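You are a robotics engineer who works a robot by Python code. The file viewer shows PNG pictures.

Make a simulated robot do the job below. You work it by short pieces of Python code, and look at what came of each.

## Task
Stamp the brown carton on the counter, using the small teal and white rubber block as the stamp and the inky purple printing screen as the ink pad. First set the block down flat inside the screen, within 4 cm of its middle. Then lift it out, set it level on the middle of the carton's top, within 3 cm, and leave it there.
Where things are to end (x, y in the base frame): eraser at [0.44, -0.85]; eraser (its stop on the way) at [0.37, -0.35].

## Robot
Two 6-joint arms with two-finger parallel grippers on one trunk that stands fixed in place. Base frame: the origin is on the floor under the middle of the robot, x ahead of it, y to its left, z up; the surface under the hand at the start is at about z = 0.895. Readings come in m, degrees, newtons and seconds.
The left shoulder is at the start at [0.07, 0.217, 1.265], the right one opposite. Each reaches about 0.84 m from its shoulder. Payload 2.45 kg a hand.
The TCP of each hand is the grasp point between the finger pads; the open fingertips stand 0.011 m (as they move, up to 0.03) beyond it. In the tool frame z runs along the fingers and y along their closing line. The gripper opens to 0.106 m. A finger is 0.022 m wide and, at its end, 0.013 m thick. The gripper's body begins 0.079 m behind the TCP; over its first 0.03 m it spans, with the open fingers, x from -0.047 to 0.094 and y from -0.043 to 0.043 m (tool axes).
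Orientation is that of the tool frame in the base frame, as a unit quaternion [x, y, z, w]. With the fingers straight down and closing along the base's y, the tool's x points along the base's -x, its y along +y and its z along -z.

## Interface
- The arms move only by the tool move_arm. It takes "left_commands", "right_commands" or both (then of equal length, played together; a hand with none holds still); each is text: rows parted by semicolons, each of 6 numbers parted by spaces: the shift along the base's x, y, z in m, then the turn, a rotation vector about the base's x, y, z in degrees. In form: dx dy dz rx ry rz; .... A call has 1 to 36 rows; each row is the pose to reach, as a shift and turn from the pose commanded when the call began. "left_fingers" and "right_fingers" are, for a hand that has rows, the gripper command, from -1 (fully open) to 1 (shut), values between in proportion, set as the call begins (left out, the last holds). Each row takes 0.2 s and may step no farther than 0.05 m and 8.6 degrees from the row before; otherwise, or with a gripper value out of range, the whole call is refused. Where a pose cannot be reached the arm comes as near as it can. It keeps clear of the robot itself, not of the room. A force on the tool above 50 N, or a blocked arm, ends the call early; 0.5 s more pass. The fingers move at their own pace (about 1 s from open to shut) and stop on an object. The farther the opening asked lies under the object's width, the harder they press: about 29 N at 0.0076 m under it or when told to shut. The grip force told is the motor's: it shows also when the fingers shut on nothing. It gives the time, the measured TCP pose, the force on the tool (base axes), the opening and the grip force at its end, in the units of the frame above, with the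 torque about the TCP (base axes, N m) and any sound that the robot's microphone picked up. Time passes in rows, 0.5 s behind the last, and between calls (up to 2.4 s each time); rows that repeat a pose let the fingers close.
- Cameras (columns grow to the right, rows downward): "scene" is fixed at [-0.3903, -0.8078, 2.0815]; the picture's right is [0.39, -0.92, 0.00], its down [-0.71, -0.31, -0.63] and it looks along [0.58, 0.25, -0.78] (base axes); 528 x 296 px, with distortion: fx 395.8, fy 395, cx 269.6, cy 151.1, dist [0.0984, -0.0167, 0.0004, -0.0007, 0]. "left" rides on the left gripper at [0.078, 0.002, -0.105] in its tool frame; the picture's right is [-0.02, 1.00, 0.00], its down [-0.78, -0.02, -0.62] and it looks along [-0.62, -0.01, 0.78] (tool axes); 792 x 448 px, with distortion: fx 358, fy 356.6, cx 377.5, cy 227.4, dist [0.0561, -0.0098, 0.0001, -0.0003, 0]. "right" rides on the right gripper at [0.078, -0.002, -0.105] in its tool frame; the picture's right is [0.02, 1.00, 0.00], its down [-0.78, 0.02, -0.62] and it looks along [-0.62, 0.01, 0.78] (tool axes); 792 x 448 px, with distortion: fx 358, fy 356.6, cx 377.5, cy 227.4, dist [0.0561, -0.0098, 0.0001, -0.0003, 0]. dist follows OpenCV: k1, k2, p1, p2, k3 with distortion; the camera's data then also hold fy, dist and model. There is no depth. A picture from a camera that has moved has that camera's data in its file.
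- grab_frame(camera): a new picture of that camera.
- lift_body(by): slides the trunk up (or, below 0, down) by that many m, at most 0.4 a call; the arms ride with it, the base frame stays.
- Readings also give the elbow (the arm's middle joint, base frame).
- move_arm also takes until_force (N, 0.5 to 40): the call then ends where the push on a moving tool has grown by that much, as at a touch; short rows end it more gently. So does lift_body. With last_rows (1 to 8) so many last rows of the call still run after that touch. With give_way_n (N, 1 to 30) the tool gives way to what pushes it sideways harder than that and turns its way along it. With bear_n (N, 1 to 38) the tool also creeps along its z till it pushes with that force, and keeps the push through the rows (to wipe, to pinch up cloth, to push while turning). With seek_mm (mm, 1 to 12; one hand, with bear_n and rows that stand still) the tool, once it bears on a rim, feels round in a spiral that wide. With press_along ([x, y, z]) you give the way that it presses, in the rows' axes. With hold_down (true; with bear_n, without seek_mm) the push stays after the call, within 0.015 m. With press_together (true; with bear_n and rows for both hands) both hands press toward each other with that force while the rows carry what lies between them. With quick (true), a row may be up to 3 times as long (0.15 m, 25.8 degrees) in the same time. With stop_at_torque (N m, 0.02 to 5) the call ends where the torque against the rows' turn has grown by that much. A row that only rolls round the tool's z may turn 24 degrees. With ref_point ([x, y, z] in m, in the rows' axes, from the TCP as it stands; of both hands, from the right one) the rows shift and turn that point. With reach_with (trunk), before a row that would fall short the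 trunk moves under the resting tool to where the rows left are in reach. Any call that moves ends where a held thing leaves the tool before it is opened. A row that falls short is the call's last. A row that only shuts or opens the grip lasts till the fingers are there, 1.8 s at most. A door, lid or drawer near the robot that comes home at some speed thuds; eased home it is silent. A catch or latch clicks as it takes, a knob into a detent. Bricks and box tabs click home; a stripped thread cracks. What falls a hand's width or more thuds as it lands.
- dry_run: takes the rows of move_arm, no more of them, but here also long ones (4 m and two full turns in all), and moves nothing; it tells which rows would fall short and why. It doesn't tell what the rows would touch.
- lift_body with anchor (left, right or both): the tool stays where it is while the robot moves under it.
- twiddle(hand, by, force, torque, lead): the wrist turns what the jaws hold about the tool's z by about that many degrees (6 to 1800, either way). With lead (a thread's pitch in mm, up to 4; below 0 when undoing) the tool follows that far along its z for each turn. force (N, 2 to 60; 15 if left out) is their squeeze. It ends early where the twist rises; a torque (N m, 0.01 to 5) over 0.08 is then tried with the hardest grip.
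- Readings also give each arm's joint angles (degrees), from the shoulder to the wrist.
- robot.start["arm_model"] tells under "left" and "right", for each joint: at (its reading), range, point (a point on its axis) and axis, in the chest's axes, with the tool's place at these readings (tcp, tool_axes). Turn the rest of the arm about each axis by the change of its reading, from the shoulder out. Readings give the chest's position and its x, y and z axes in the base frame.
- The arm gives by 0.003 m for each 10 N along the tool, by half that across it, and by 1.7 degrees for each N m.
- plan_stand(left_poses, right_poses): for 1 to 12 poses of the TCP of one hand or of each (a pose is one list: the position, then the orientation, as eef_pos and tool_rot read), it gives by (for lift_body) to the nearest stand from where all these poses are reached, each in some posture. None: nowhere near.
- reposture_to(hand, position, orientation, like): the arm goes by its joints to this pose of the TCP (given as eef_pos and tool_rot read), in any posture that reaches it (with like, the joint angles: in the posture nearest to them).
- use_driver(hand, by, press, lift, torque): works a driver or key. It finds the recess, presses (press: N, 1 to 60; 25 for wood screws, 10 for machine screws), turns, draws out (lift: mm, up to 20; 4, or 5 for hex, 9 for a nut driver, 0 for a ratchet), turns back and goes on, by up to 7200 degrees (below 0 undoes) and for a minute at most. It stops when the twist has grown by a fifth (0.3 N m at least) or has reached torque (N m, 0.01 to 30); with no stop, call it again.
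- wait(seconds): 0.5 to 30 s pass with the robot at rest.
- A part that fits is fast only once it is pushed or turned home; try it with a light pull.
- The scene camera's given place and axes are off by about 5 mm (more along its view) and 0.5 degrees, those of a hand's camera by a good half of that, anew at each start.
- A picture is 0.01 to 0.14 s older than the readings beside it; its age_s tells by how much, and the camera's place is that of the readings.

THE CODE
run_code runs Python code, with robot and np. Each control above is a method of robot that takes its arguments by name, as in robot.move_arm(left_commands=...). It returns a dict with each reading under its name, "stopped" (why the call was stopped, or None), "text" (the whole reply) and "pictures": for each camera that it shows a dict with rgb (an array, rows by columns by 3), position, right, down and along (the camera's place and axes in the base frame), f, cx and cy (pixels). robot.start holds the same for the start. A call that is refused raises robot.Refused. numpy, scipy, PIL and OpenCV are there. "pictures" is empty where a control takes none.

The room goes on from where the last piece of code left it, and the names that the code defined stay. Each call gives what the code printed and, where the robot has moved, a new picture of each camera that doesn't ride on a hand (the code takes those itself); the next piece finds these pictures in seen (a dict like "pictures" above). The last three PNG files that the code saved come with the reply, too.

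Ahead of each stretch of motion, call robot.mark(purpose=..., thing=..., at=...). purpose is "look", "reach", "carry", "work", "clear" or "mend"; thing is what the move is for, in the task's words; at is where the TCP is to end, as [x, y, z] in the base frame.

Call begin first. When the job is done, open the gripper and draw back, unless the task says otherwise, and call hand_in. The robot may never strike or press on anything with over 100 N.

Request:
begin()

```text
The code runs in /workdir/runs/start0.
t: 0.0
left_eef_pos: [0.6412, 0.2146, 1.0179]
left_tool_rot: [0.0, 1.0, 0.001, 0.0]
left_ft_force: [0.6, -0.5, -0.1]
left_wrist_torque: [0.01, -0.02, 0.01]
left_grip_width: 0.1062
left_grasp_force: 0.2
left_joint angles: [56.2, 0.0, 0.0, 59.5, 0.0, -115.6, 0.0]
left_elbow: [0.3341, 0.2157, 1.1213]
right_eef_pos: [0.4223, -0.4349, 1.202]
right_tool_rot: [-0.001, 1.0, 0.0, -0.001]
right_ft_force: [-0.1, 0.5, 0.4]
right_wrist_torque: [0.0, -0.01, -0.01]
right_grip_width: 0.1062
right_grasp_force: 0.0
right_joint angles: [1.4, 124.3, 0.0, 101.6, 123.9, -84.7, 9.6]
right_elbow: [0.0973, -0.4627, 1.434]
trunk travel left (down, up): [-0.738, 0.202]
chest position: [0.0035, -0.001, 1.2646]
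chest axes: [[1.0, 0.0004, -0.0032], [-0.0004, 1.0, 0.0011], [0.0032, -0.0011, 1.0]]
at 0 s; pictures: scene
```

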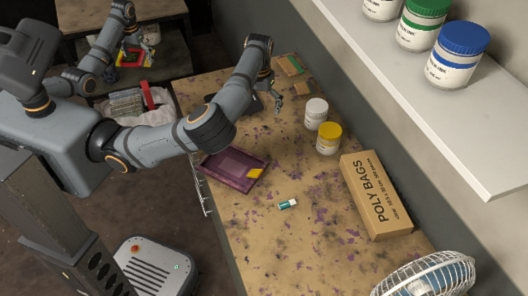

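```python
from PIL import Image
import cv2
print(robot.start.keys())
print(robot.start['arm_model'])
P={}
for c in ['scene','left','right']:
    r=robot.grab_frame(camera=c)
    p=r['pictures'][c]; P[c]=p
    print(c,{k:v for k,v in p.items() if k!='rgb'})
Image.fromarray(P['scene']['rgb']).resize((1584,888),Image.BICUBIC).save('scene.png')
Image.fromarray(P['right']['rgb']).resize((1584,896),Image.BICUBIC).save('right.png')
Image.fromarray(P['left']['rgb']).save('left.png')
```

```text
dict_keys(['stopped', 'text', 't', 'left_eef_pos', 'left_tool_rot', 'left_ft_force', 'left_wrist_torque', 'left_grip_width', 'left_grasp_force', 'left_joint angles', 'left_elbow', 'right_eef_pos', 'right_tool_rot', 'right_ft_force', 'right_wrist_torque', 'right_grip_width', 'right_grasp_force', 'right_joint angles', 'right_elbow', 'trunk travel left (down, up)', 'chest position', 'chest axes', 'pictures', 'arm_model'])
{'left': {'at': [56.21, 0.0, 0.0, 59.47, -0.01, -115.56, -0.01], 'range': [[-66.0, 170.0], [-23.0, 147.0], [0.0, 0.0], [2.0, 144.0], [-164.0, 164.0], [-115.0, 55.0], [-172.0, 172.0]], 'point': [[0.066, 0.149, 0.0005], [0.066, 0.218, 0.0004], [0.1403, 0.218, -0.049], [0.3302, 0.2179, -0.1397], [0.436, 0.2179, -0.1213], [0.6332, 0.2181, -0.0257], [0.6335, 0.218, -0.0807]], 'axis': [[0.0, -1.0, 0.0011], [0.5535, 0.0009, 0.8328], [0.0, 0.0, 0.0], [0.0001, -1.0, 0.001], [-0.8999, -0.0005, -0.4362], [0.0001, -1.0, 0.001], [-0.0053, 0.001, 1.0]], 'slides': [False, False, False, False, False, False, False], 'tcp': [0.6344, 0.2178, -0.2427], 'tool_axes': [[-1.0, 0.0001, -0.0053], [0.0001, 1.0, -0.001], [0.0053, -0.001, -1.0]]}, 'right': {'at': [1.4, 124.29, 0.0, 101.63, 123.93, -84.74, 9.6], 'range': [[-66.0, 170.0], [-23.0, 147.0], [0.0, 0.0], [2.0, 144.0], [-164.0, 164.0], [-115.0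, 55.0], [-172.0, 172.0]], 'point': [[0.066, -0.1463, 0.0008], [0.066, -0.2153, 0.0009], [0.0646, -0.289, 0.0512], [0.0909, -0.461, 0.1696], [0.1978, -0.4678, 0.1771], [0.4131, -0.4313, 0.1581], [0.4134, -0.4313, 0.1031]], 'axis': [[0.0, -1.0, 0.0011], [-0.9996, 0.0, -0.0277], [0.0, 0.0, 0.0], [-0.0229, 0.5642, 0.8253], [0.9822, 0.1665, -0.0866], [0.1673, -0.9859, 0.0023], [0.0054, -0.0014, -1.0]], 'slides': [False, False, False, False, False, False, False], 'tcp': [0.4143, -0.4316, -0.0589], 'tool_axes': [[-1.0, -0.0006, -0.0054], [-0.0005, 1.0, -0.0014], [0.0054, -0.0014, -1.0]]}}
scene {'position': array([-0.3903, -0.8078,  2.0815]), 'right': array([ 0.3941, -0.919 ,  0.    ]), 'down': array([-0.7124, -0.3055, -0.6317]), 'along': array([ 0.5806,  0.249 , -0.7752]), 'f': 395.8, 'cx': 269.6, 'cy': 151.1, 'fy': 395.0, 'dist': array([ 0.0984, -0.0167,  0.0004, -0.0007,  0.    ]), 'model': 'radial', 'age_s': 0.05}
left {'position': array([0.5626, 0.218 , 1.1247]), 'right': array([2.180e-02, 9.998e-01, 4.000e-04]), 'down': array([ 0.7837, -0.0174,  0.6208]), 'along': array([ 0.6207, -0.0133, -0.7839]), 'f': 358.0, 'cx': 377.5, 'cy': 227.4, 'fy': 356.6, 'dist': array([ 0.0561, -0.0098,  0.0001, -0.0003,  0.    ]), 'model': 'radial', 'age_s': 0.045}
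right {'position': array([ 0.3447, -0.436 ,  1.3054]), 'right': array([-2.360e-02,  9.997e-01, -3.000e-04]), 'down': array([0.7844, 0.0187, 0.62  ]), 'along': array([ 0.6198,  0.0144, -0.7846]), 'f': 358.0, 'cx': 377.5, 'cy': 227.4, 'fy': 356.6, 'dist': array([ 0.0561, -0.0098,  0.0001, -0.0003,  0.    ]), 'model': 'radial', 'age_s': 0.036}
at 0 s; pictures: scene.png, right.png, left.png
```

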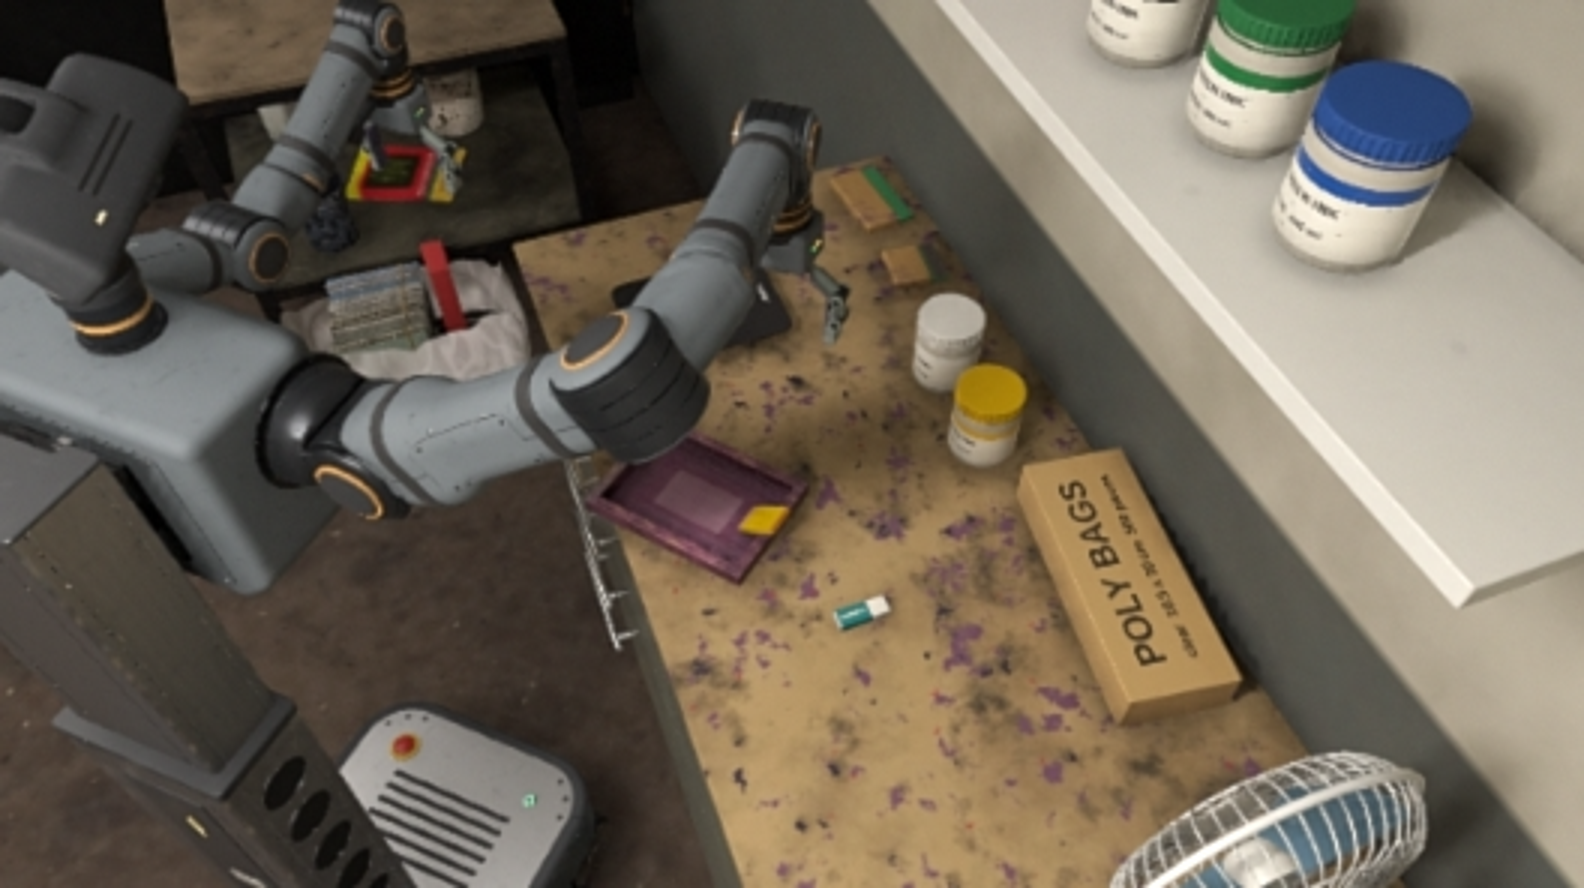

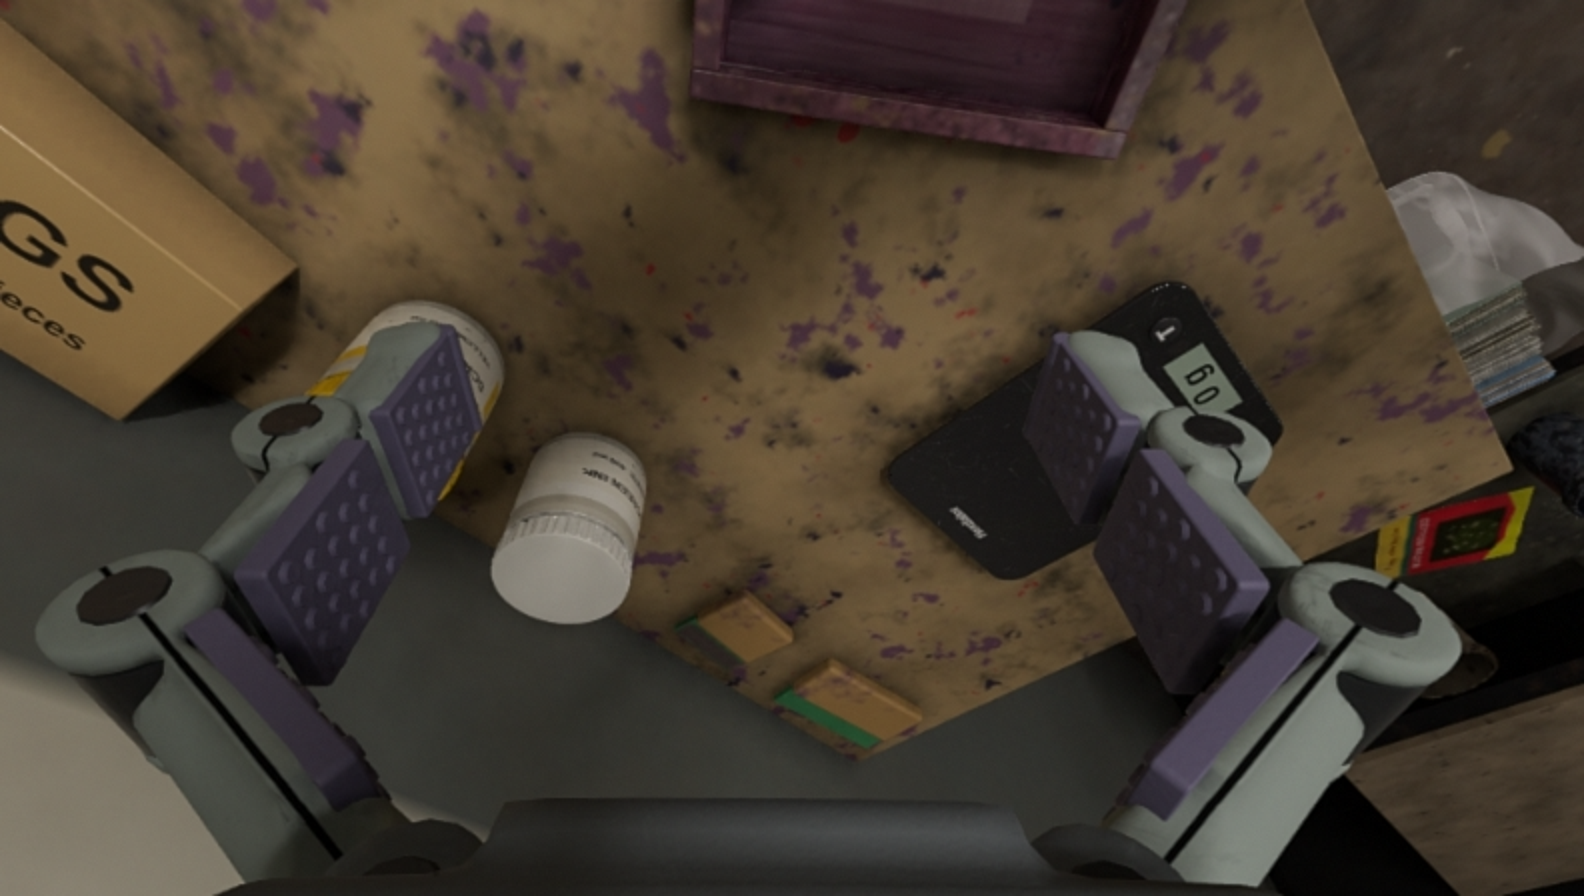

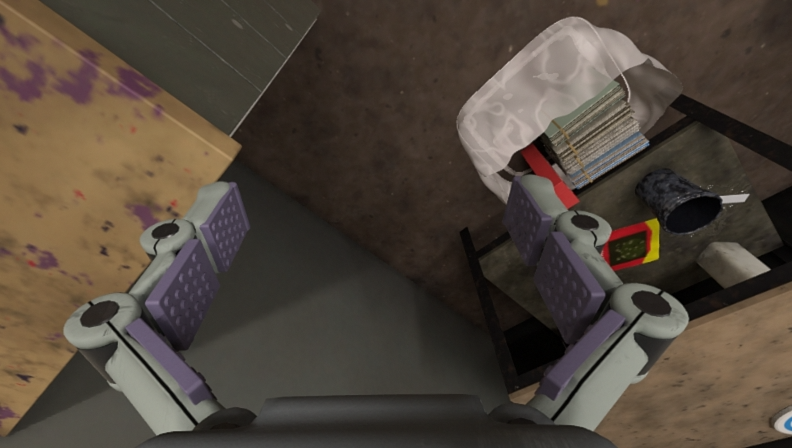

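```python
def K(p): return np.array([[p['f'],0,p['cx']],[0,p['fy'],p['cy']],[0,0,1.]])
def ray(p,u,v):
    n=cv2.undistortPoints(np.array([[[u,v]]],float),K(p),np.array(p['dist'],float))[0,0]
    d=n[0]*np.array(p['right'])+n[1]*np.array(p['down'])+np.array(p['along'])
    return np.array(p['position']),d/np.linalg.norm(d)
def onz(p,u,v,z):
    o,d=ray(p,u,v); return o+d*(z-o[2])/d[2]
def proj(p,X):
    X=np.atleast_2d(np.array(X,float))-p['position']
    C=np.stack([X@p['right'],X@p['down'],X@p['along']],1)
    return cv2.projectPoints(C,np.zeros(3),np.zeros(3),K(p),np.array(p['dist'],float))[0][:,0]
def tri(*obs):
    A=np.zeros((3,3));b=np.zeros(3);R=[]
    for p,u,v in obs:
        o,d=ray(p,u,v);M=np.eye(3)-np.outer(d,d);A+=M;b+=M@o;R.append((M,o))
    X=np.linalg.solve(A,b)
    return X,[round(float(np.linalg.norm(M@(X-o))),4) for M,o in R]
np.set_printoptions(precision=4,suppress=True)
S=P['scene'];R0=P['right']
s3=lambda u,v:(S,(u+.5)/3-.5,(v+.5)/3-.5)
r2=lambda u,v:(R0,(u+.5)/2-.5,(v+.5)/2-.5)
print('counter corner',tri(s3(514,245),r2(1512,468)))
print('counter corner2',tri(s3(886,155),r2(860,760)))
print('carton top front',tri(s3(1025,466),r2(243,308)))
print('carton top back',tri(s3(1121,448),r2(121,418)))
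print('carton bottom',tri(s3(1018,492),r2(298,270)))
print('screen corner',tri(s3(809,485),r2(692,97)))
print('white lid',tri(s3(951,315),r2(561,578)))
for n,uv in dict(block=(862,611),b1=(836,610),b2=(884,595),b3=(890,610),b4=(842,631),scr=(700,503)).items(): print(n,onz(*s3(*uv),0.90))
def crop(p,box,k,name):
    Image.fromarray(p['rgb']).crop(box).resize(((box[2]-box[0])*k,(box[3]-box[1])*k),Image.BICUBIC).save(name)
crop(S,(185,135,315,225),10,'c1.png')
crop(S,(320,130,450,260),8,'c2.png')
```

```text
counter corner (array([0.6947, 0.1415, 0.8787]), [0.0116, 0.0116])
counter corner2 (array([ 1.1497, -0.2889,  0.8662]), [0.0071, 0.0071])
carton top front (array([ 0.5258, -0.6933,  0.9671]), [0.0028, 0.0028])
carton top back (array([ 0.6004, -0.7912,  0.9635]), [0.0033, 0.0033])
carton bottom (array([ 0.5271, -0.692 ,  0.9149]), [0.0019, 0.0019])
screen corner (array([ 0.4208, -0.4615,  0.9414]), [0.0025, 0.0025])
white lid (array([ 0.6765, -0.5436,  1.0191]), [0.0074, 0.0074])
block [ 0.3031 -0.5761  0.9   ]
b1 [ 0.2925 -0.548   0.9   ]
b2 [ 0.3335 -0.5917  0.9   ]
b3 [ 0.3172 -0.6054  0.9   ]
b4 [ 0.2694 -0.5649  0.9   ]
scr [ 0.3692 -0.3339  0.9   ]
at 0 s; pictures: c1.png, c2.png
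```

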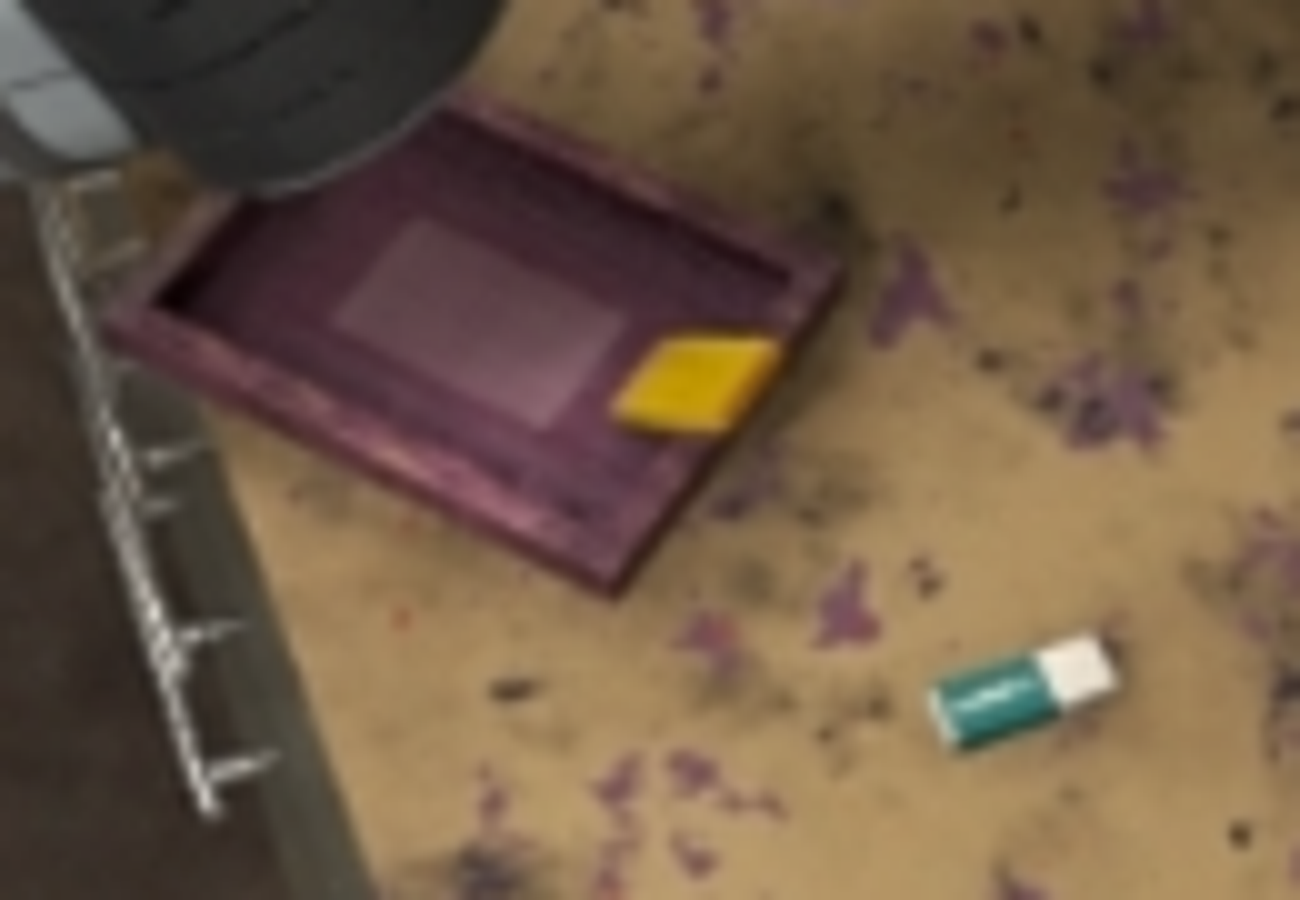

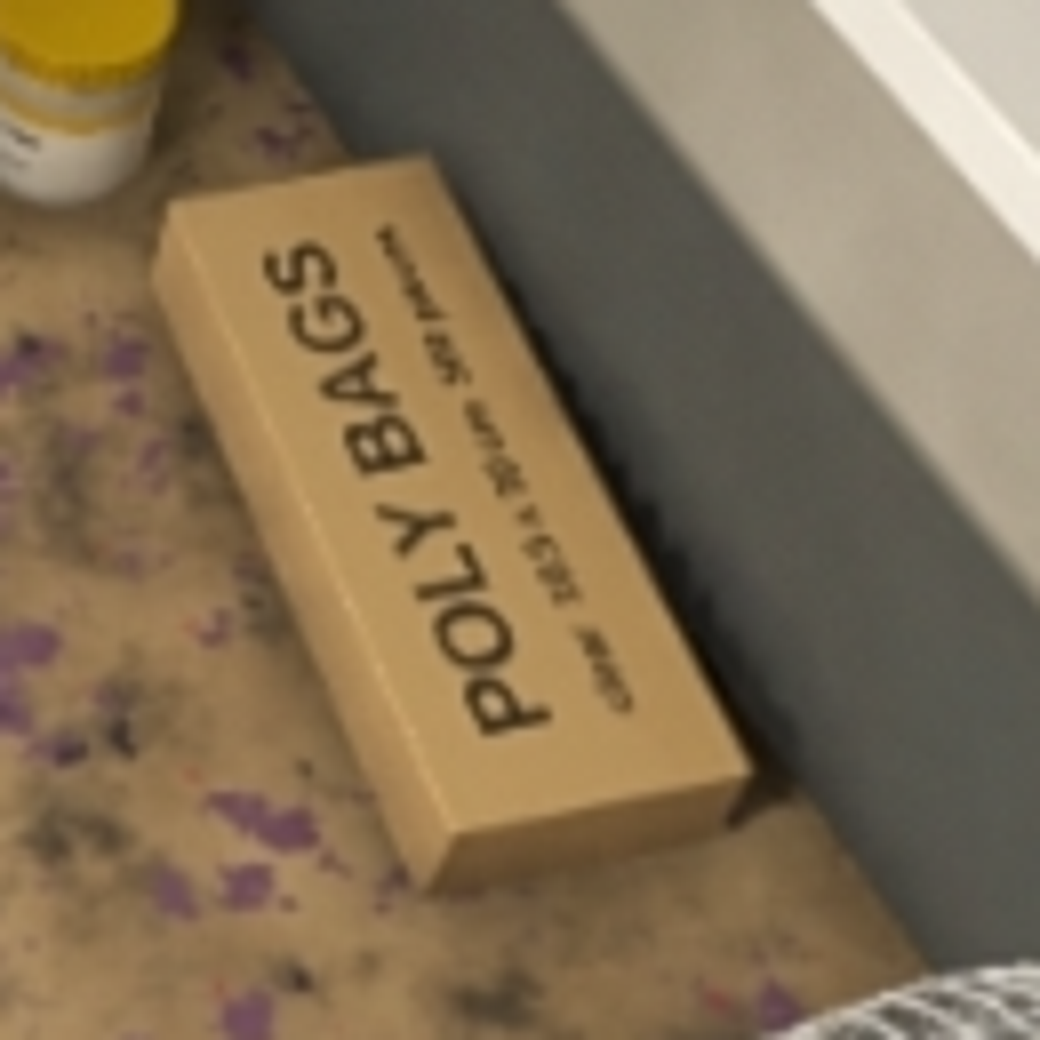

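```python
from scipy.spatial.transform import Rotation as Rot, Slerp
from scipy.optimize import least_squares
AM=robot.start['arm_model']['right']
CH=np.array(robot.start['chest position']);CA=np.array(robot.start['chest axes'])
def fk(q,ch=None):
    ch=CH if ch is None else ch
    R=np.eye(3);t=np.zeros(3);pts=[]
    for i in range(7):
        a=np.array(AM['axis'][i]);p=np.array(AM['point'][i])
        pts.append(R@p+t)
        if np.linalg.norm(a)<.5: continue
        Ri=Rot.from_rotvec(a/np.linalg.norm(a)*np.radians(q[i]-AM['at'][i])).as_matrix()
        t=R@(p-Ri@p)+t;R=R@Ri
    return ch+CA.T@(R@np.array(AM['tcp'])+t),CA.T@R@np.array(AM['tool_axes']).T,[ch+CA.T@p for p in pts]
idx=[0,1,3,4,5,6]
lo=np.array(AM['range'])[idx,0];hi=np.array(AM['range'])[idx,1]
def ik(pos,Rm,q0,ch=None):
    def f(x):
        q=np.zeros(7);q[idx]=x;p,R,_=fk(q,ch)
        return np.r_[p-pos,0.2*Rot.from_matrix(R@Rm.T).as_rotvec()]
    s=least_squares(f,np.clip(np.array(q0)[idx],lo+.01,hi-.01),bounds=(lo,hi))
    q=np.zeros(7);q[idx]=s.x;return q,np.linalg.norm(s.fun)
Rdown=np.array([[-1,0,0],[0,1,0],[0,0,-1.]])
def ori(az,tilt): return (Rot.from_euler('z',az,degrees=True)*Rot.from_euler('y',-tilt,degrees=True)).as_matrix()@Rdown
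print(ori(-45,30))
c2=lambda u,v:(S,320+(u+.5)/8-.5,130+(v+.5)/8-.5)
for z in (0.95,0.965):
    C=np.array([onz(*c2(*uv),z) for uv in [(170,205),(430,153),(752,770),(453,835)]]);print(C,C.mean(0))
for z in (1.1,1.2,1.3):print('fan',onz(S,440,252,z),onz(S,372,292,z),onz(S,475,265,z))
q0=np.array(robot.start['right_joint angles'])
for t in (0,25,28,30,33,36):
    q=q0
    for n,b,az in [('pick',[.303,-.577,.903],-45),('pad',[.37,-.35,.905],-45),('carton',[.44,-.85,.965],-58)]:
        Rm=ori(az,t);pos=np.array(b)-Rm[:,2]*0.027
        q,e=ik(pos,Rm,q);print(t,n,pos,q.round(0),round(e,4),'elbow',fk(q)[2][3])
    print(robot.plan_stand(right_poses=[list(pos)+list(Rot.from_matrix(Rm).as_quat())])['text'])
```

```text
[[-0.6124  0.7071  0.3536]
 [ 0.6124  0.7071 -0.3536]
 [-0.5    -0.     -0.866 ]]
[[ 0.5418 -0.6906  0.95  ]
 [ 0.6183 -0.7909  0.95  ]
 [ 0.3563 -0.9817  0.95  ]
 [ 0.2813 -0.8818  0.95  ]] [ 0.4494 -0.8363  0.95  ]
[[ 0.5295 -0.6922  0.965 ]
 [ 0.605  -0.7912  0.965 ]
 [ 0.3464 -0.9794  0.965 ]
 [ 0.2723 -0.8808  0.965 ]] [ 0.4383 -0.8359  0.965 ]
fan [ 0.208  -1.0334  1.1   ] [ 0.0344 -0.8982  1.1   ] [ 0.2076 -1.1166  1.1   ]
fan [ 0.147  -1.0105  1.2   ] [-0.0089 -0.889   1.2   ] [ 0.1467 -1.0852  1.2   ]
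fan [ 0.0861 -0.9875  1.3   ] [-0.0521 -0.8798  1.3   ] [ 0.0858 -1.0537  1.3   ]
0 pick [ 0.303 -0.577  0.93 ] [-24.  90.   0.  80.  96. -79.  33.] 0.0582 elbow [ 0.0968 -0.5139  1.2531]
0 pad [ 0.37  -0.35   0.932] [-10.  66.   0. 123.  64. -94.  75.] 0.0 elbow [ 0.077  -0.4872  1.1385]
0 carton [ 0.44  -0.85   0.992] [ 68.  60.   0.  11.  18. -74.   0.] 0.078 elbow [ 0.2198 -0.4734  1.2367]
by: None
25 pick [ 0.2949 -0.5689  0.9275] [-32.  90.   0. 106.  53. -73.  79.] 0.1058 elbow [ 0.0949 -0.5139  1.2495]
25 pad [ 0.3619 -0.3419  0.9295] [-22.  56.   0. 139.  26. -95.  81.] 0.0 elbow [ 0.0332 -0.4627  1.0995]
25 carton [ 0.434  -0.8403  0.9895] [ 64.  60.   0.  11.  22. -61.   0.] 0.0096 elbow [ 0.218  -0.473   1.2262]
by: None
28 pick [ 0.294  -0.568   0.9268] [-36.  90.   0. 111.  44. -74.  89.] 0.1072 elbow [ 0.0938 -0.5139  1.2479]
28 pad [ 0.361  -0.341   0.9288] [-24.  50.   0. 140.  18. -96.  77.] 0.0 elbow [ 0.02   -0.4438  1.0774]
28 carton [ 0.4333 -0.8393  0.9888] [ 63.  60.   0.  11.  23. -59.   0.] 0.0018 elbow [ 0.2176 -0.4729  1.2242]
by: None
30 pick [ 0.2935 -0.5675  0.9264] [-39.  90.   0. 113.  37. -74.  96.] 0.1073 elbow [ 0.0929 -0.5139  1.2468]
30 pad [ 0.3605 -0.3405  0.9284] [-24.  46.   0. 141.  12. -97.  74.] 0.0 elbow [ 0.0103 -0.4287  1.063 ]
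30 carton [ 0.4328 -0.8386  0.9884] [ 48.  62.   0.  25.  33. -61.   6.] 0.0 elbow [ 0.1953 -0.4779  1.1931]
by: None
33 pick [ 0.2926 -0.5666  0.9256] [-43.  90.   0. 117.  27. -75. 105.] 0.1062 elbow [ 0.0914 -0.5139  1.2449]
33 pad [ 0.3596 -0.3396  0.9276] [-26.  39.   0. 141.   4. -96.  69.] 0.0 elbow [-0.005  -0.4023  1.0431]
33 carton [ 0.4322 -0.8375  0.9876] [ 35.  64.   0.  35.  41. -60.  12.] 0.0 elbow [ 0.167  -0.4848  1.1764]
by: None
36 pick [ 0.2918 -0.5658  0.9248] [-48.  90.   0. 119.  17. -77. 113.] 0.1038 elbow [ 0.0897 -0.5139  1.2432]
36 pad [ 0.3588 -0.3388  0.9268] [-51. 147.   0. 142.  31. -60. 166.] 0.001 elbow [ 0.2819 -0.3783  1.3997]
36 carton [ 0.4316 -0.8365  0.9868] [ 25.  67.   0.  42.  46. -57.  18.] 0.0 elbow [ 0.1444 -0.4906  1.1724]
by: -0.1
at 0 s; pictures: scene
```

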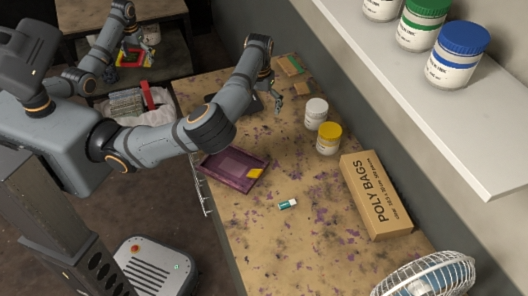

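```python
rng=np.random.default_rng(0)
def allik(pos,Rm,h,n=14):
    out=[]
    for i in range(n):
        q=np.zeros(7);q[idx]=rng.uniform(lo,hi)
        if i==0:q=q0
        q,e=ik(pos,Rm,q,CH+[0,0,h])
        if e<5e-4 and not any(np.abs(q-o).max()<2 for o in out): out.append(q)
    return out
for n,b,az,ts,hs in [('pick',[.303,-.577,.903],-45,(-20,0,35),(0,.12,.18)),('pad',[.37,-.35,.905],-45,(0,35),(0,.12,.18)),('carton',[.44,-.845,.965],-58,(33,36,40),(-.1,-.05,0,.05))]:
    for t in ts:
        for h in hs:
            Rm=ori(az,t);pos=np.array(b)-Rm[:,2]*0.024
            print(n,t,h,[list(q[idx].round(0).astype(int).tolist()) for q in allik(pos,Rm,h)])
```

```text
pick -20 0 []
pick -20 0.12 [[1, 58, 58, 68, -94, 17]]
pick -20 0.18 [[11, 49, 42, 55, -89, 8]]
pick 0 0 []
pick 0 0.12 []
pick 0 0.18 [[-24, 64, 76, 70, -60, 31]]
pick 35 0 []
pick 35 0.12 []
pick 35 0.18 [[-51, 67, 97, 3, -34, 101]]
pad 0 0 [[-33, 115, 123, 91, -49, 85], [-10, 65, 123, 63, -95, 74], [-33, 115, 123, -89, 49, -95]]
pad 0 0.12 [[-12, 38, 110, 37, -94, 57], [-65, 142, 110, -88, 15, -82], [-65, 142, 110, 92, -15, 97]]
pad 0 0.18 [[-11, 30, 100, 29, -88, 50]]
pad 35 0 [[-27, 34, 141, -2, -94, 66]]
pad 35 0.12 [[-30, 14, 123, -17, -71, 57]]
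pad 35 0.18 [[-28, 10, 111, -21, -61, 58]]
carton 33 -0.1 [[41, 69, 43, 39, -73, 13], [-40, 111, 43, -58, 44, -161], [-40, 111, 43, 122, -44, 19]]
carton 33 -0.05 [[34, 68, 42, 43, -66, 15], [-52, 112, 42, 133, -37, 16], [-52, 112, 42, -47, 37, -164]]
carton 33 0 [[32, 65, 37, 42, -60, 14]]
carton 33 0.05 [[37, 60, 27, 39, -53, 9]]
carton 36 -0.1 [[29, 74, 49, 48, -68, 19], [-31, 106, 49, -73, 43, -154], [-31, 106, 49, 107, -43, 26]]
carton 36 -0.05 [[23, 72, 48, 49, -62, 21], [-45, 108, 48, -62, 34, -155], [-45, 108, 48, 118, -34, 25]]
carton 36 0 [[23, 67, 44, 47, -56, 20], [-62, 113, 44, 139, -26, 17], [-62, 113, 44, -41, 26, -163]]
carton 36 0.05 [[27, 62, 36, 43, -50, 16], [27, 62, 36, -137, 51, -164]]
carton 40 -0.1 [[10, 82, 56, 60, -58, 29], [-16, 98, 56, 84, -45, 34], [-16, 98, 56, -96, 45, -146]]
carton 40 -0.05 [[9, 78, 54, 56, -54, 29], [-34, 102, 54, 96, -33, 37], [-34, 102, 54, -84, 33, -143]]
carton 40 0 [[12, 71, 50, 51, -50, 27], [-55, 109, 50, -63, 21, -147], [-55, 109, 50, 117, -21, 33]]
carton 40 0.05 [[17, 64, 43, 45, -46, 24]]
at 0 s; pictures: none, as the robot has not moved
```

```python
p_now=np.array(robot.start['right_eef_pos']);R_now=Rot.from_quat(robot.start['right_tool_rot']).as_matrix()
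def row(p,R,p0,R0_): return ' '.join('%.5f'%v for v in np.r_[p-p0,Rot.from_matrix(R@R0_.T).as_rotvec(degrees=True)])
for n,b,az,t in [('pick',[.303,-.577,.903],-45,0),('pick',[.303,-.577,.903],-45,-20),('pick',[.303,-.577,.903],-45,35),('pad',[.37,-.35,.905],-45,35),('carton',[.44,-.845,.965],-58,36),('carton',[.44,-.845,.965],-58,40)]:
    Rm=ori(az,t);pos=np.array(b)-Rm[:,2]*0.024
    print(n,t,robot.dry_run(right_commands=row(pos,Rm,p_now,R_now))['text'])
    print('  stand',robot.plan_stand(right_poses=[list(pos)+list(Rot.from_matrix(Rm).as_quat())])['text'])
```

```text
pick 0 right hand would fall short: row 1 (row 1: the arm can't take that pose from this posture; short by 0.277 m and 37.0 degrees; the last pose is in reach with the trunk moved by 0.15 m; with reach_with the robot looks for a place from which the rows are in reach)
  stand by: 0.2
pick -20 right hand would fall short: row 1 (row 1: the arm can't take that pose from this posture; short by 0.251 m and 37.0 degrees; the last pose is in reach with the trunk moved by 0.05 m; with reach_with the robot looks for a place from which the rows are in reach)
  stand by: 0.1
pick 35 right hand would fall short: row 1 (row 1: the arm can't take that pose from this posture; short by 0.298 m and 51.0 degrees; the last pose is in reach with the trunk moved by 0.2 m; with reach_with the robot looks for a place from which the rows are in reach)
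  stand by: 0.2
pad 35 right hand would fall short: row 1 (row 1: the arm can't take that pose from this posture; short by 0.246 m and 46.0 degrees; another posture of the arm reaches the last pose; with reach_with the robot looks for a place from which the rows are in reach)
  stand by: 0.0
carton 36 right hand would fall short: row 1 (row 1: the arm can't take that pose from this posture; short by 0.376 m and 56.0 degrees; another posture of the arm reaches the last pose; with reach_with the robot looks for a place from which the rows are in reach)
  stand by: -0.1
carton 40 right hand would fall short: row 1 (row 1: the arm can't take that pose from this posture; short by 0.381 m and 59.0 degrees; another posture of the arm reaches the last pose; with reach_with the robot looks for a place from which the rows are in reach)
  stand by: -0.1
at 0 s; pictures: scene
```

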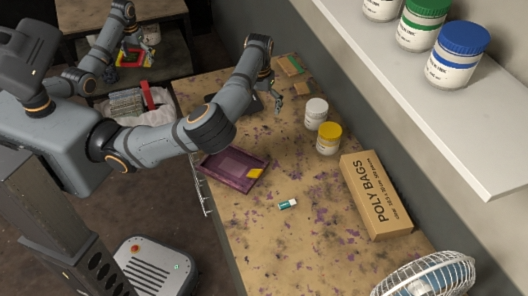

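```python
# wall line from counter's back edge
w1=onz(*s3(886,155),.895);w2=onz(*s3(1308,752),.895);dw=(w2-w1)/np.linalg.norm(w2-w1);nw=np.array([-dw[1],dw[0],0]);print(w1,w2,nw,nw@w1)
for uv in [(1584,262),(1470,170)]:
    o,d=ray(*s3(*uv));X=o+d*(nw@w1-nw@o)/(nw@d);print('shelf back',X)
for uv in [(955,0),(1472,588)]:
    Y=onz(*s3(*uv),X[2]);print('shelf front',Y,nw@Y)
for t in (28,30,32,34):
    Rm=ori(-56,t);pos=np.array([.44,-.845,.965])-Rm[:,2]*0.022
    print(t,robot.dry_run(right_commands=row(pos,Rm,p_now,R_now))['text'])
chU=CH+[0,0,.2]
q=q0
for h in (.05,.1,.15,.2):
    q,e=ik(p_now,R_now,q,CH+[0,0,h]);print(h,q.round(0),round(e,4))
qa=q
pL=np.array([.305,-.572,.985]);RL=ori(-45,10)
qb,e=ik(pL,RL,[-24,64,0,76,70,-60,31],chU);print(qb.round(1),e)
for s in np.linspace(0,1,11):
    p,R,pts=fk(qa+(qb-qa)*s,chU);print(p,R[:,2],'n',round(nw@p,3),'wrist',pts[5])
c1=lambda u,v:(S,185+(u+.5)/10-.5,135+(v+.5)/10-.5)
for n,uv,z in [('f1',(102,322),.92),('f2',(612,580),.92),('f3',(845,255),.92),('mid',(480,322),.897),('y1',(612,412),.9),('y2',(668,338),.9),('y3',(780,342),.92),('y4',(722,430),.92)]: print(n,onz(*c1(*uv),z))
```

```text
[ 1.1194 -0.294   0.895 ] [ 0.3332 -1.0677  0.895 ] [ 0.7014 -0.7128  0.    ] 0.99468272762175
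shelf back [ 0.3671 -1.0343  1.5366]
shelf back [ 0.4423 -0.9603  1.5362]
shelf front [ 0.5218 -0.55    1.5362] 0.7580449936633668
shelf front [ 0.0723 -0.9907  1.5362] 0.7568408579563963
28 right hand would fall short: row 1 (row 1: the arm can't take that pose from this posture; short by 0.367 m and 50.0 degrees; another posture of the arm reaches the last pose; with reach_with the robot looks for a place from which the rows are in reach)
30 right hand would fall short: row 1 (row 1: the arm can't take that pose from this posture; short by 0.371 m and 51.0 degrees; another posture of the arm reaches the last pose; with reach_with the robot looks for a place from which the rows are in reach)
32 right hand would fall short: row 1 (row 1: the arm can't take that pose from this posture; short by 0.374 m and 52.0 degrees; another posture of the arm reaches the last pose; with reach_with the robot looks for a place from which the rows are in reach)
34 right hand would fall short: row 1 (row 1: the arm can't take that pose from this posture; short by 0.377 m and 54.0 degrees; another posture of the arm reaches the last pose; with reach_with the robot looks for a place from which the rows are in reach)
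0.05 [ -2. 118.   0. 104. 117. -82.  13.] 0.0
0.1 [ -5. 111.   0. 107. 109. -80.  16.] 0.0
0.15 [-11. 108.   0. 107. 104. -75.  17.] 0.0
0.2 [-20. 110.   0. 107. 103. -65.  17.] 0.0
[-51.   90.    0.   89.5  78.1 -34.2  54.4] 0.011604016585818477
[ 0.4223 -0.4349  1.202 ] [-0.002 -0.    -1.   ] n 0.606 wrist [ 0.4227 -0.4349  1.419 ]
[ 0.4233 -0.4468  1.1782] [ 0.0172 -0.0005 -0.9999] n 0.615 wrist [ 0.4195 -0.4467  1.3952]
[ 0.4217 -0.4594  1.1542] [ 0.0344 -0.0043 -0.9994] n 0.623 wrist [ 0.4142 -0.4585  1.3711]
[ 0.4175 -0.4726  1.1301] [ 0.0497 -0.0111 -0.9987] n 0.63 wrist [ 0.4067 -0.4702  1.3469]
[ 0.4106 -0.4863  1.1062] [ 0.0629 -0.0207 -0.9978] n 0.635 wrist [ 0.397  -0.4818  1.3227]
[ 0.401  -0.5004  1.0826] [ 0.0738 -0.033  -0.9967] n 0.638 wrist [ 0.385  -0.4932  1.2989]
[ 0.3885 -0.5148  1.0596] [ 0.0824 -0.0477 -0.9955] n 0.639 wrist [ 0.3707 -0.5044  1.2756]
[ 0.3733 -0.5294  1.0373] [ 0.0887 -0.0644 -0.994 ] n 0.639 wrist [ 0.3541 -0.5154  1.253 ]
[ 0.3553 -0.544   1.016 ] [ 0.0925 -0.0827 -0.9923] n 0.637 wrist [ 0.3353 -0.5261  1.2313]
[ 0.3346 -0.5586  0.9959] [ 0.094  -0.1024 -0.9903] n 0.633 wrist [ 0.3142 -0.5364  1.2108]
[ 0.3112 -0.573   0.9773] [ 0.0932 -0.123  -0.988 ] n 0.627 wrist [ 0.291  -0.5463  1.1917]
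f1 [ 0.304  -0.2126  0.92  ]
f2 [ 0.2754 -0.4319  0.92  ]
f3 [ 0.4393 -0.4498  0.92  ]
mid [ 0.3729 -0.3299  0.897 ]
y1 [ 0.353 -0.394  0.9  ]
y2 [ 0.3917 -0.3986  0.9   ]
y3 [ 0.3929 -0.4439  0.92  ]
y4 [ 0.3487 -0.4407  0.92  ]
at 0 s; pictures: scene
```

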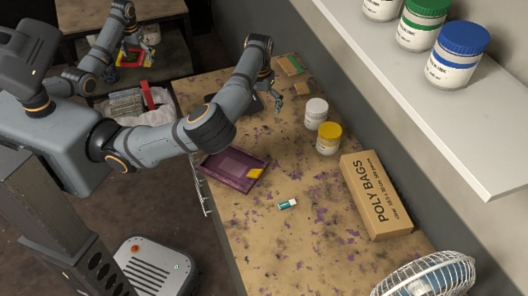

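```python
pL=np.array([.37,-.535,.995]);RL=ori(-58,18)
qb,e=ik(pL,RL,[-24,64,0,76,70,-60,31],chU);print(qb.round(1),e)
for s in np.linspace(0,1,9):
    p,R,pts=fk(qa+(qb-qa)*s,chU);print(p,R[:,2],'elbow',pts[3])
T=31
def tcp_for(b,az,t=T,ext=.022):
    Rm=ori(az,t);return np.array(b)-Rm[:,2]*ext,Rm
q=qb
for n,b,az,h in [('pre',[.303,-.577,.923],-45,.2),('pick',[.303,-.577,.903],-45,.2),('up',[.32,-.56,.935],-45,.2),('up',[.35,-.50,.96],-45,.2),('over',[.37,-.40,.96],-45,.2),('pad',[.37,-.34,.905],-45,.2),('up',[.37,-.34,.96],-45,.2),('c',[.42,-.5,.99],-50,.2),('c',[.43,-.6,1.0],-54,.2),('c',[.44,-.7,1.0],-54,.2),('c',[.44,-.77,1.0],-54,.2),('c',[.44,-.79,1.0],-54,.2),('c',[.44,-.79,1.0],-54,.1),('c',[.44,-.79,1.0],-54,.0),('c',[.44,-.82,1.0],-54,.1),('c',[.44,-.82,1.0],-54,.0),('c',[.44,-.84,1.0],-54,.0),('c',[.44,-.84,.97],-54,.0),('c',[.44,-.84,.97],-54,.03)]:
    pos,Rm=tcp_for(b,az);qq,e=ik(pos,Rm,q,CH+[0,0,h]);print(n,b,h,qq.round(0),round(e,4))
    if e<1e-3:q=qq
```

```text
[-25.8  65.1   0.   96.8  43.6 -60.6  73. ] 1.8590496917491224e-10
[ 0.4223 -0.4349  1.202 ] [-0.002 -0.    -1.   ] elbow [ 0.1334 -0.4956  1.551 ]
[ 0.4239 -0.4541  1.1788] [ 0.036  -0.0259 -0.999 ] elbow [ 0.1243 -0.5043  1.5241]
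[ 0.4234 -0.4719  1.1545] [ 0.0699 -0.0543 -0.9961] elbow [ 0.1143 -0.5103  1.4969]
[ 0.4204 -0.4881  1.1292] [ 0.0992 -0.0851 -0.9915] elbow [ 0.1035 -0.5134  1.4694]
[ 0.4151 -0.5024  1.1031] [ 0.1232 -0.118  -0.9854] elbow [ 0.092  -0.5136  1.4421]
[ 0.4073 -0.5145  1.0764] [ 0.1417 -0.1527 -0.9781] elbow [ 0.08   -0.511   1.4151]
[ 0.3971 -0.5242  1.0493] [ 0.1545 -0.1886 -0.9698] elbow [ 0.0675 -0.5055  1.3888]
[ 0.3846 -0.5311  1.0221] [ 0.1618 -0.2253 -0.9608] elbow [ 0.0546 -0.4972  1.3634]
[ 0.37  -0.535  0.995] [ 0.1638 -0.2621 -0.9511] elbow [ 0.0416 -0.4861  1.3392]
pre [0.303, -0.577, 0.923] 0.2 [-51.  70.   0.  96.  13. -33.  95.] 0.0
pick [0.303, -0.577, 0.903] 0.2 [-44.  60.   0.  92.  15. -33.  82.] 0.0
up [0.32, -0.56, 0.935] 0.2 [-49.  71.   0. 100.  15. -37.  94.] 0.0
up [0.35, -0.5, 0.96] 0.2 [-42.  64.   0. 109.  15. -51.  87.] 0.0
over [0.37, -0.4, 0.96] 0.2 [-29.  32.   0. 116.  -1. -68.  65.] 0.0
pad [0.37, -0.34, 0.905] 0.2 [-26.   9.   0. 107. -17. -62.  56.] 0.0
up [0.37, -0.34, 0.96] 0.2 [-28.  12.   0. 118. -14. -71.  55.] 0.0
c [0.42, -0.5, 0.99] 0.2 [-21.  50.   0. 104.  18. -66.  71.] 0.0
c [0.43, -0.6, 1.0] 0.2 [-17.  60.   0.  90.  30. -57.  67.] 0.0
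c [0.44, -0.7, 1.0] 0.2 [ -3.  58.   0.  66.  40. -50.  44.] 0.0
c [0.44, -0.77, 1.0] 0.2 [ 16.  54.   0.  40.  43. -45.  20.] 0.0
c [0.44, -0.79, 1.0] 0.2 [ 28.  52.   0.  26.  42. -43.   9.] 0.0
c [0.44, -0.79, 1.0] 0.1 [ 10.  66.   0.  52.  53. -55.  24.] 0.0
c [0.44, -0.79, 1.0] 0.0 [ -1.  83.   0.  61.  69. -59.  30.] 0.0
c [0.44, -0.82, 1.0] 0.1 [ 26.  62.   0.  37.  47. -55.  11.] 0.0
c [0.44, -0.82, 1.0] 0.0 [ 22.  72.   0.  49.  53. -65.  17.] 0.0
c [0.44, -0.84, 1.0] 0.0 [ 37.  67.   0.  38.  44. -66.   8.] 0.0
c [0.44, -0.84, 0.97] 0.0 [ 36.  65.   0.  35.  44. -62.   7.] 0.0
c [0.44, -0.84, 0.97] 0.03 [ 38.  62.   0.  29.  42. -58.   4.] 0.0
at 0 s; pictures: none, as the robot has not moved
```

```python
def show(r):
    print({k:r[k] for k in ['stopped','t','right_eef_pos','right_tool_rot','right_ft_force','right_grip_width','right_grasp_force','right_joint angles','chest position'] if k in r})
def snap(name,k=2):
    r=robot.grab_frame(camera='right');p=r['pictures']['right'];P[name]=p
    Image.fromarray(p['rgb']).resize((792*k,448*k),Image.BICUBIC).save(name+'.png');return p
robot.mark(purpose='reach',thing='teal and white rubber block',at=[0.295,-0.569,0.925])
r=robot.lift_body(by=0.198,anchor='right');print(r['text'])
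if r['chest position'][2]>1.45:
    r=robot.reposture_to(hand='right',position=pL.tolist(),orientation=Rot.from_matrix(RL).as_quat().tolist(),like=qb.tolist());print(r['text'])
    R1=snap('r1');rd1=r
```

```text
t: 3.6
left_eef_pos: [0.6404, 0.2157, 1.2141]
left_tool_rot: [0.0, 1.0, 0.001, 0.0]
left_ft_force: [-0.6, -0.1, -0.3]
left_wrist_torque: [0.0, 0.05, 0.03]
left_grip_width: 0.1062
left_grasp_force: 0.1
left_joint angles: [56.1, 0.0, 0.0, 59.7, -0.1, -115.7, 0.0]
left_elbow: [0.3373, 0.2179, 1.3192]
right_eef_pos: [0.4233, -0.4336, 1.1994]
right_tool_rot: [-0.001, 1.0, 0.001, -0.001]
right_ft_force: [-0.7, 0.1, -0.7]
right_wrist_torque: [0.01, -0.04, -0.01]
right_grip_width: 0.1062
right_grasp_force: 0.0
right_joint angles: [-18.0, 107.2, 0.0, 108.0, 100.8, -67.6, 18.6]
right_elbow: [0.1236, -0.4997, 1.5364]
trunk travel left (down, up): [-0.936, 0.004]
chest position: [0.0053, -0.0015, 1.4624]
chest axes: [[1.0, 0.0, -0.0033], [0.0, 1.0, 0.0011], [0.0033, -0.0011, 1.0]]
t: 6.4
left_eef_pos: [0.6414, 0.2161, 1.2158]
left_tool_rot: [0.0, 1.0, 0.001, 0.0]
left_ft_force: [-0.5, 0.2, 0.0]
left_wrist_torque: [0.02, -0.04, 0.03]
left_grip_width: 0.1062
left_grasp_force: 0.1
left_joint angles: [56.2, 0.0, 0.0, 59.4, -0.1, -115.6, 0.0]
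left_elbow: [0.3327, 0.2174, 1.3233]
right_eef_pos: [0.37, -0.5343, 0.9947]
right_tool_rot: [0.477, 0.865, -0.076, 0.135]
right_ft_force: [-0.1, -0.3, 0.4]
right_wrist_torque: [0.02, 0.03, 0.02]
right_grip_width: 0.1062
right_grasp_force: 0.0
right_joint angles: [-27.9, 67.5, 0.0, 98.2, 44.6, -59.5, 75.2]
right_elbow: [0.046, -0.4921, 1.3501]
trunk travel left (down, up): [-0.936, 0.004]
chest position: [0.003, -0.0008, 1.4644]
chest axes: [[1.0, 0.0, -0.0029], [0.0, 1.0, 0.0013], [0.0029, -0.0013, 1.0]]
at 6 s; pictures: scene, r1.png
```

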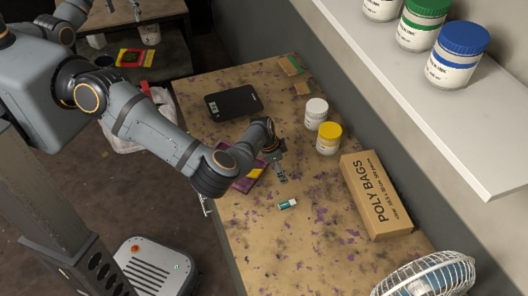

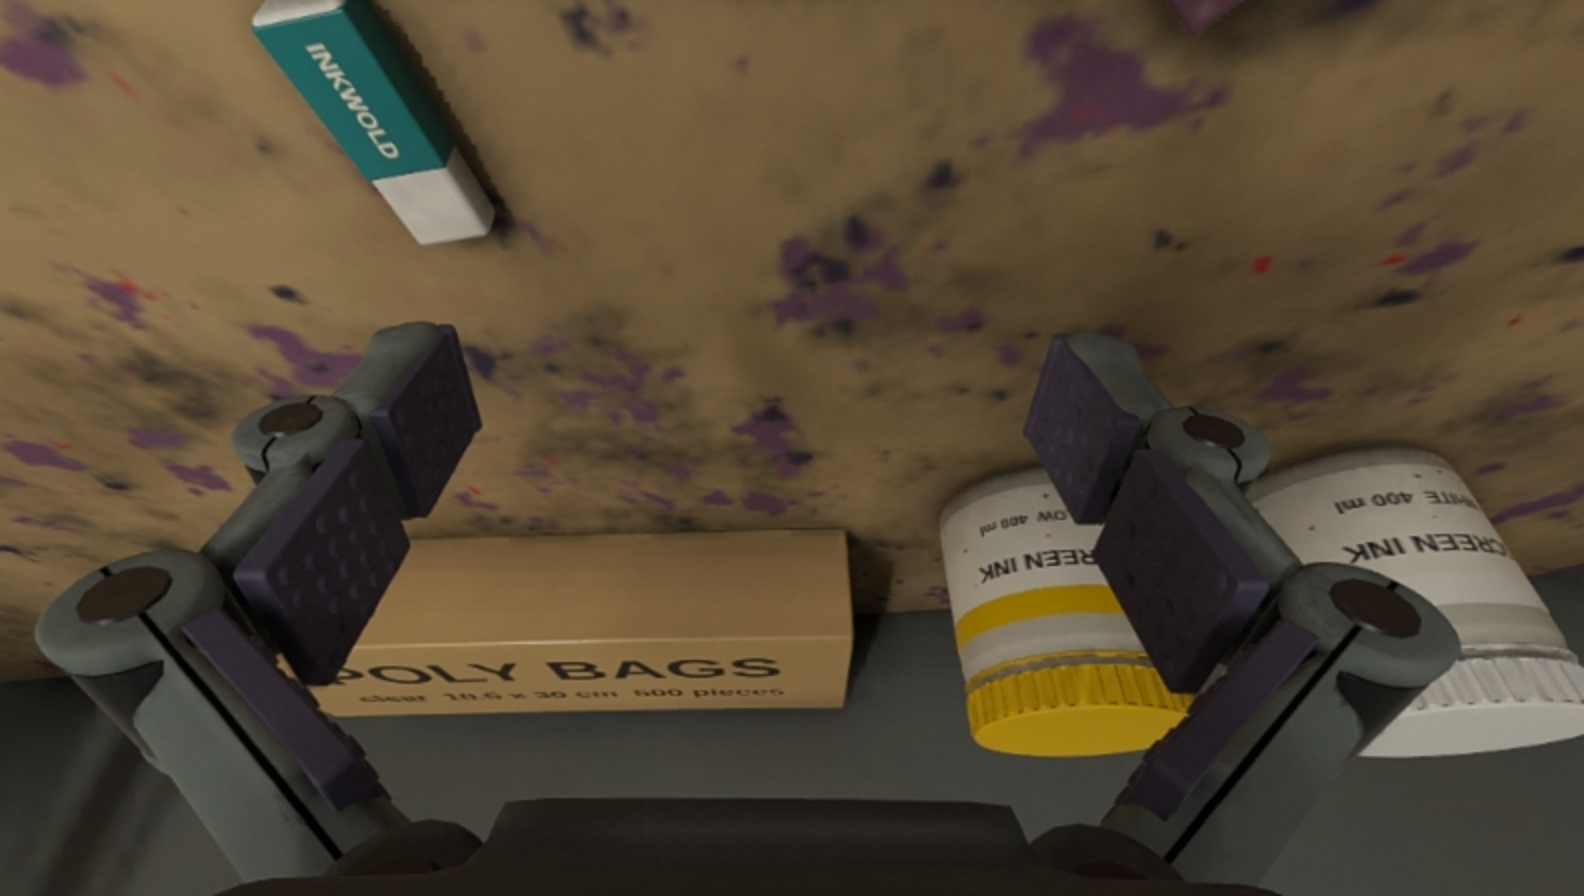

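```python
k2=lambda p,u,v:(p,(u+.5)/2-.5,(v+.5)/2-.5)
for n,a,b in [('red1',(650,269),(1261,265)),('red2',(688,316),(1392,260)),('dark',(573,70),(941,177)),('dark2',(628,212),(1164,239)),('dark3',(679,342),(1396,298)),('dark4',(333,166),(795,458)),('dark5',(516,48),(856,232)),('cart bot',(298,270),(846,531)),('cart top f',(243,308),(853,636)),('cart top b',(121,418),(844,706)),('frame',(692,97),(1196,35))]:
    print(n,tri(k2(R0,*a),k2(R1,*b)))
def pose(r): return np.array(r['right_eef_pos']),Rot.from_quat(r['right_tool_rot']).as_matrix()
def intool(p,r,u,v,y):
    o,d=ray(*k2(p,u,v));t,R=pose(r);o=R.T@(o-t);d=R.T@d;return o+d*(y-o[1])/d[1]
for uv in [(453,327),(481,425),(386,417),(427,515)]:print('L',intool(R1,rd1,*uv,-.0531))
for uv in [(1056,337),(1024,432),(1122,428),(1078,521)]:print('R',intool(R1,rd1,*uv,.0531))
crop(R1,(110,0,270,135),7,'c1.png')
```

```text
red1 (array([ 0.5282, -0.4942,  0.892 ]), [0.0017, 0.0017])
red2 (array([ 0.559 , -0.4724,  0.8919]), [0.0016, 0.0016])
dark (array([ 0.4239, -0.5266,  0.8881]), [0.0016, 0.0016])
dark2 (array([ 0.4943, -0.5045,  0.8914]), [0.0017, 0.0017])
dark3 (array([ 0.5777, -0.4788,  0.8923]), [0.0017, 0.0017])
dark4 (array([ 0.4749, -0.6657,  0.8896]), [0.0003, 0.0003])
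dark5 (array([ 0.415 , -0.5536,  0.8895]), [0.0014, 0.0014])
cart bot (array([ 0.5358, -0.705 ,  0.8926]), [0.0003, 0.0003])
cart top f (array([ 0.5316, -0.7018,  0.9518]), [0.0012, 0.0012])
cart top b (array([ 0.6044, -0.7983,  0.9533]), [0.0009, 0.0009])
frame (array([ 0.4285, -0.4641,  0.913 ]), [0.0014, 0.0014])
L [ 0.018  -0.0531  0.0048]
L [-0.0027 -0.0531  0.005 ]
L [ 0.0188 -0.0531 -0.0225]
L [-0.0009 -0.0531 -0.0215]
R [0.0138 0.0531 0.0126]
R [-0.0084  0.0531  0.0131]
R [ 0.0147  0.0531 -0.0168]
R [-0.0058  0.0531 -0.0156]
at 6 s; pictures: c1.png
```

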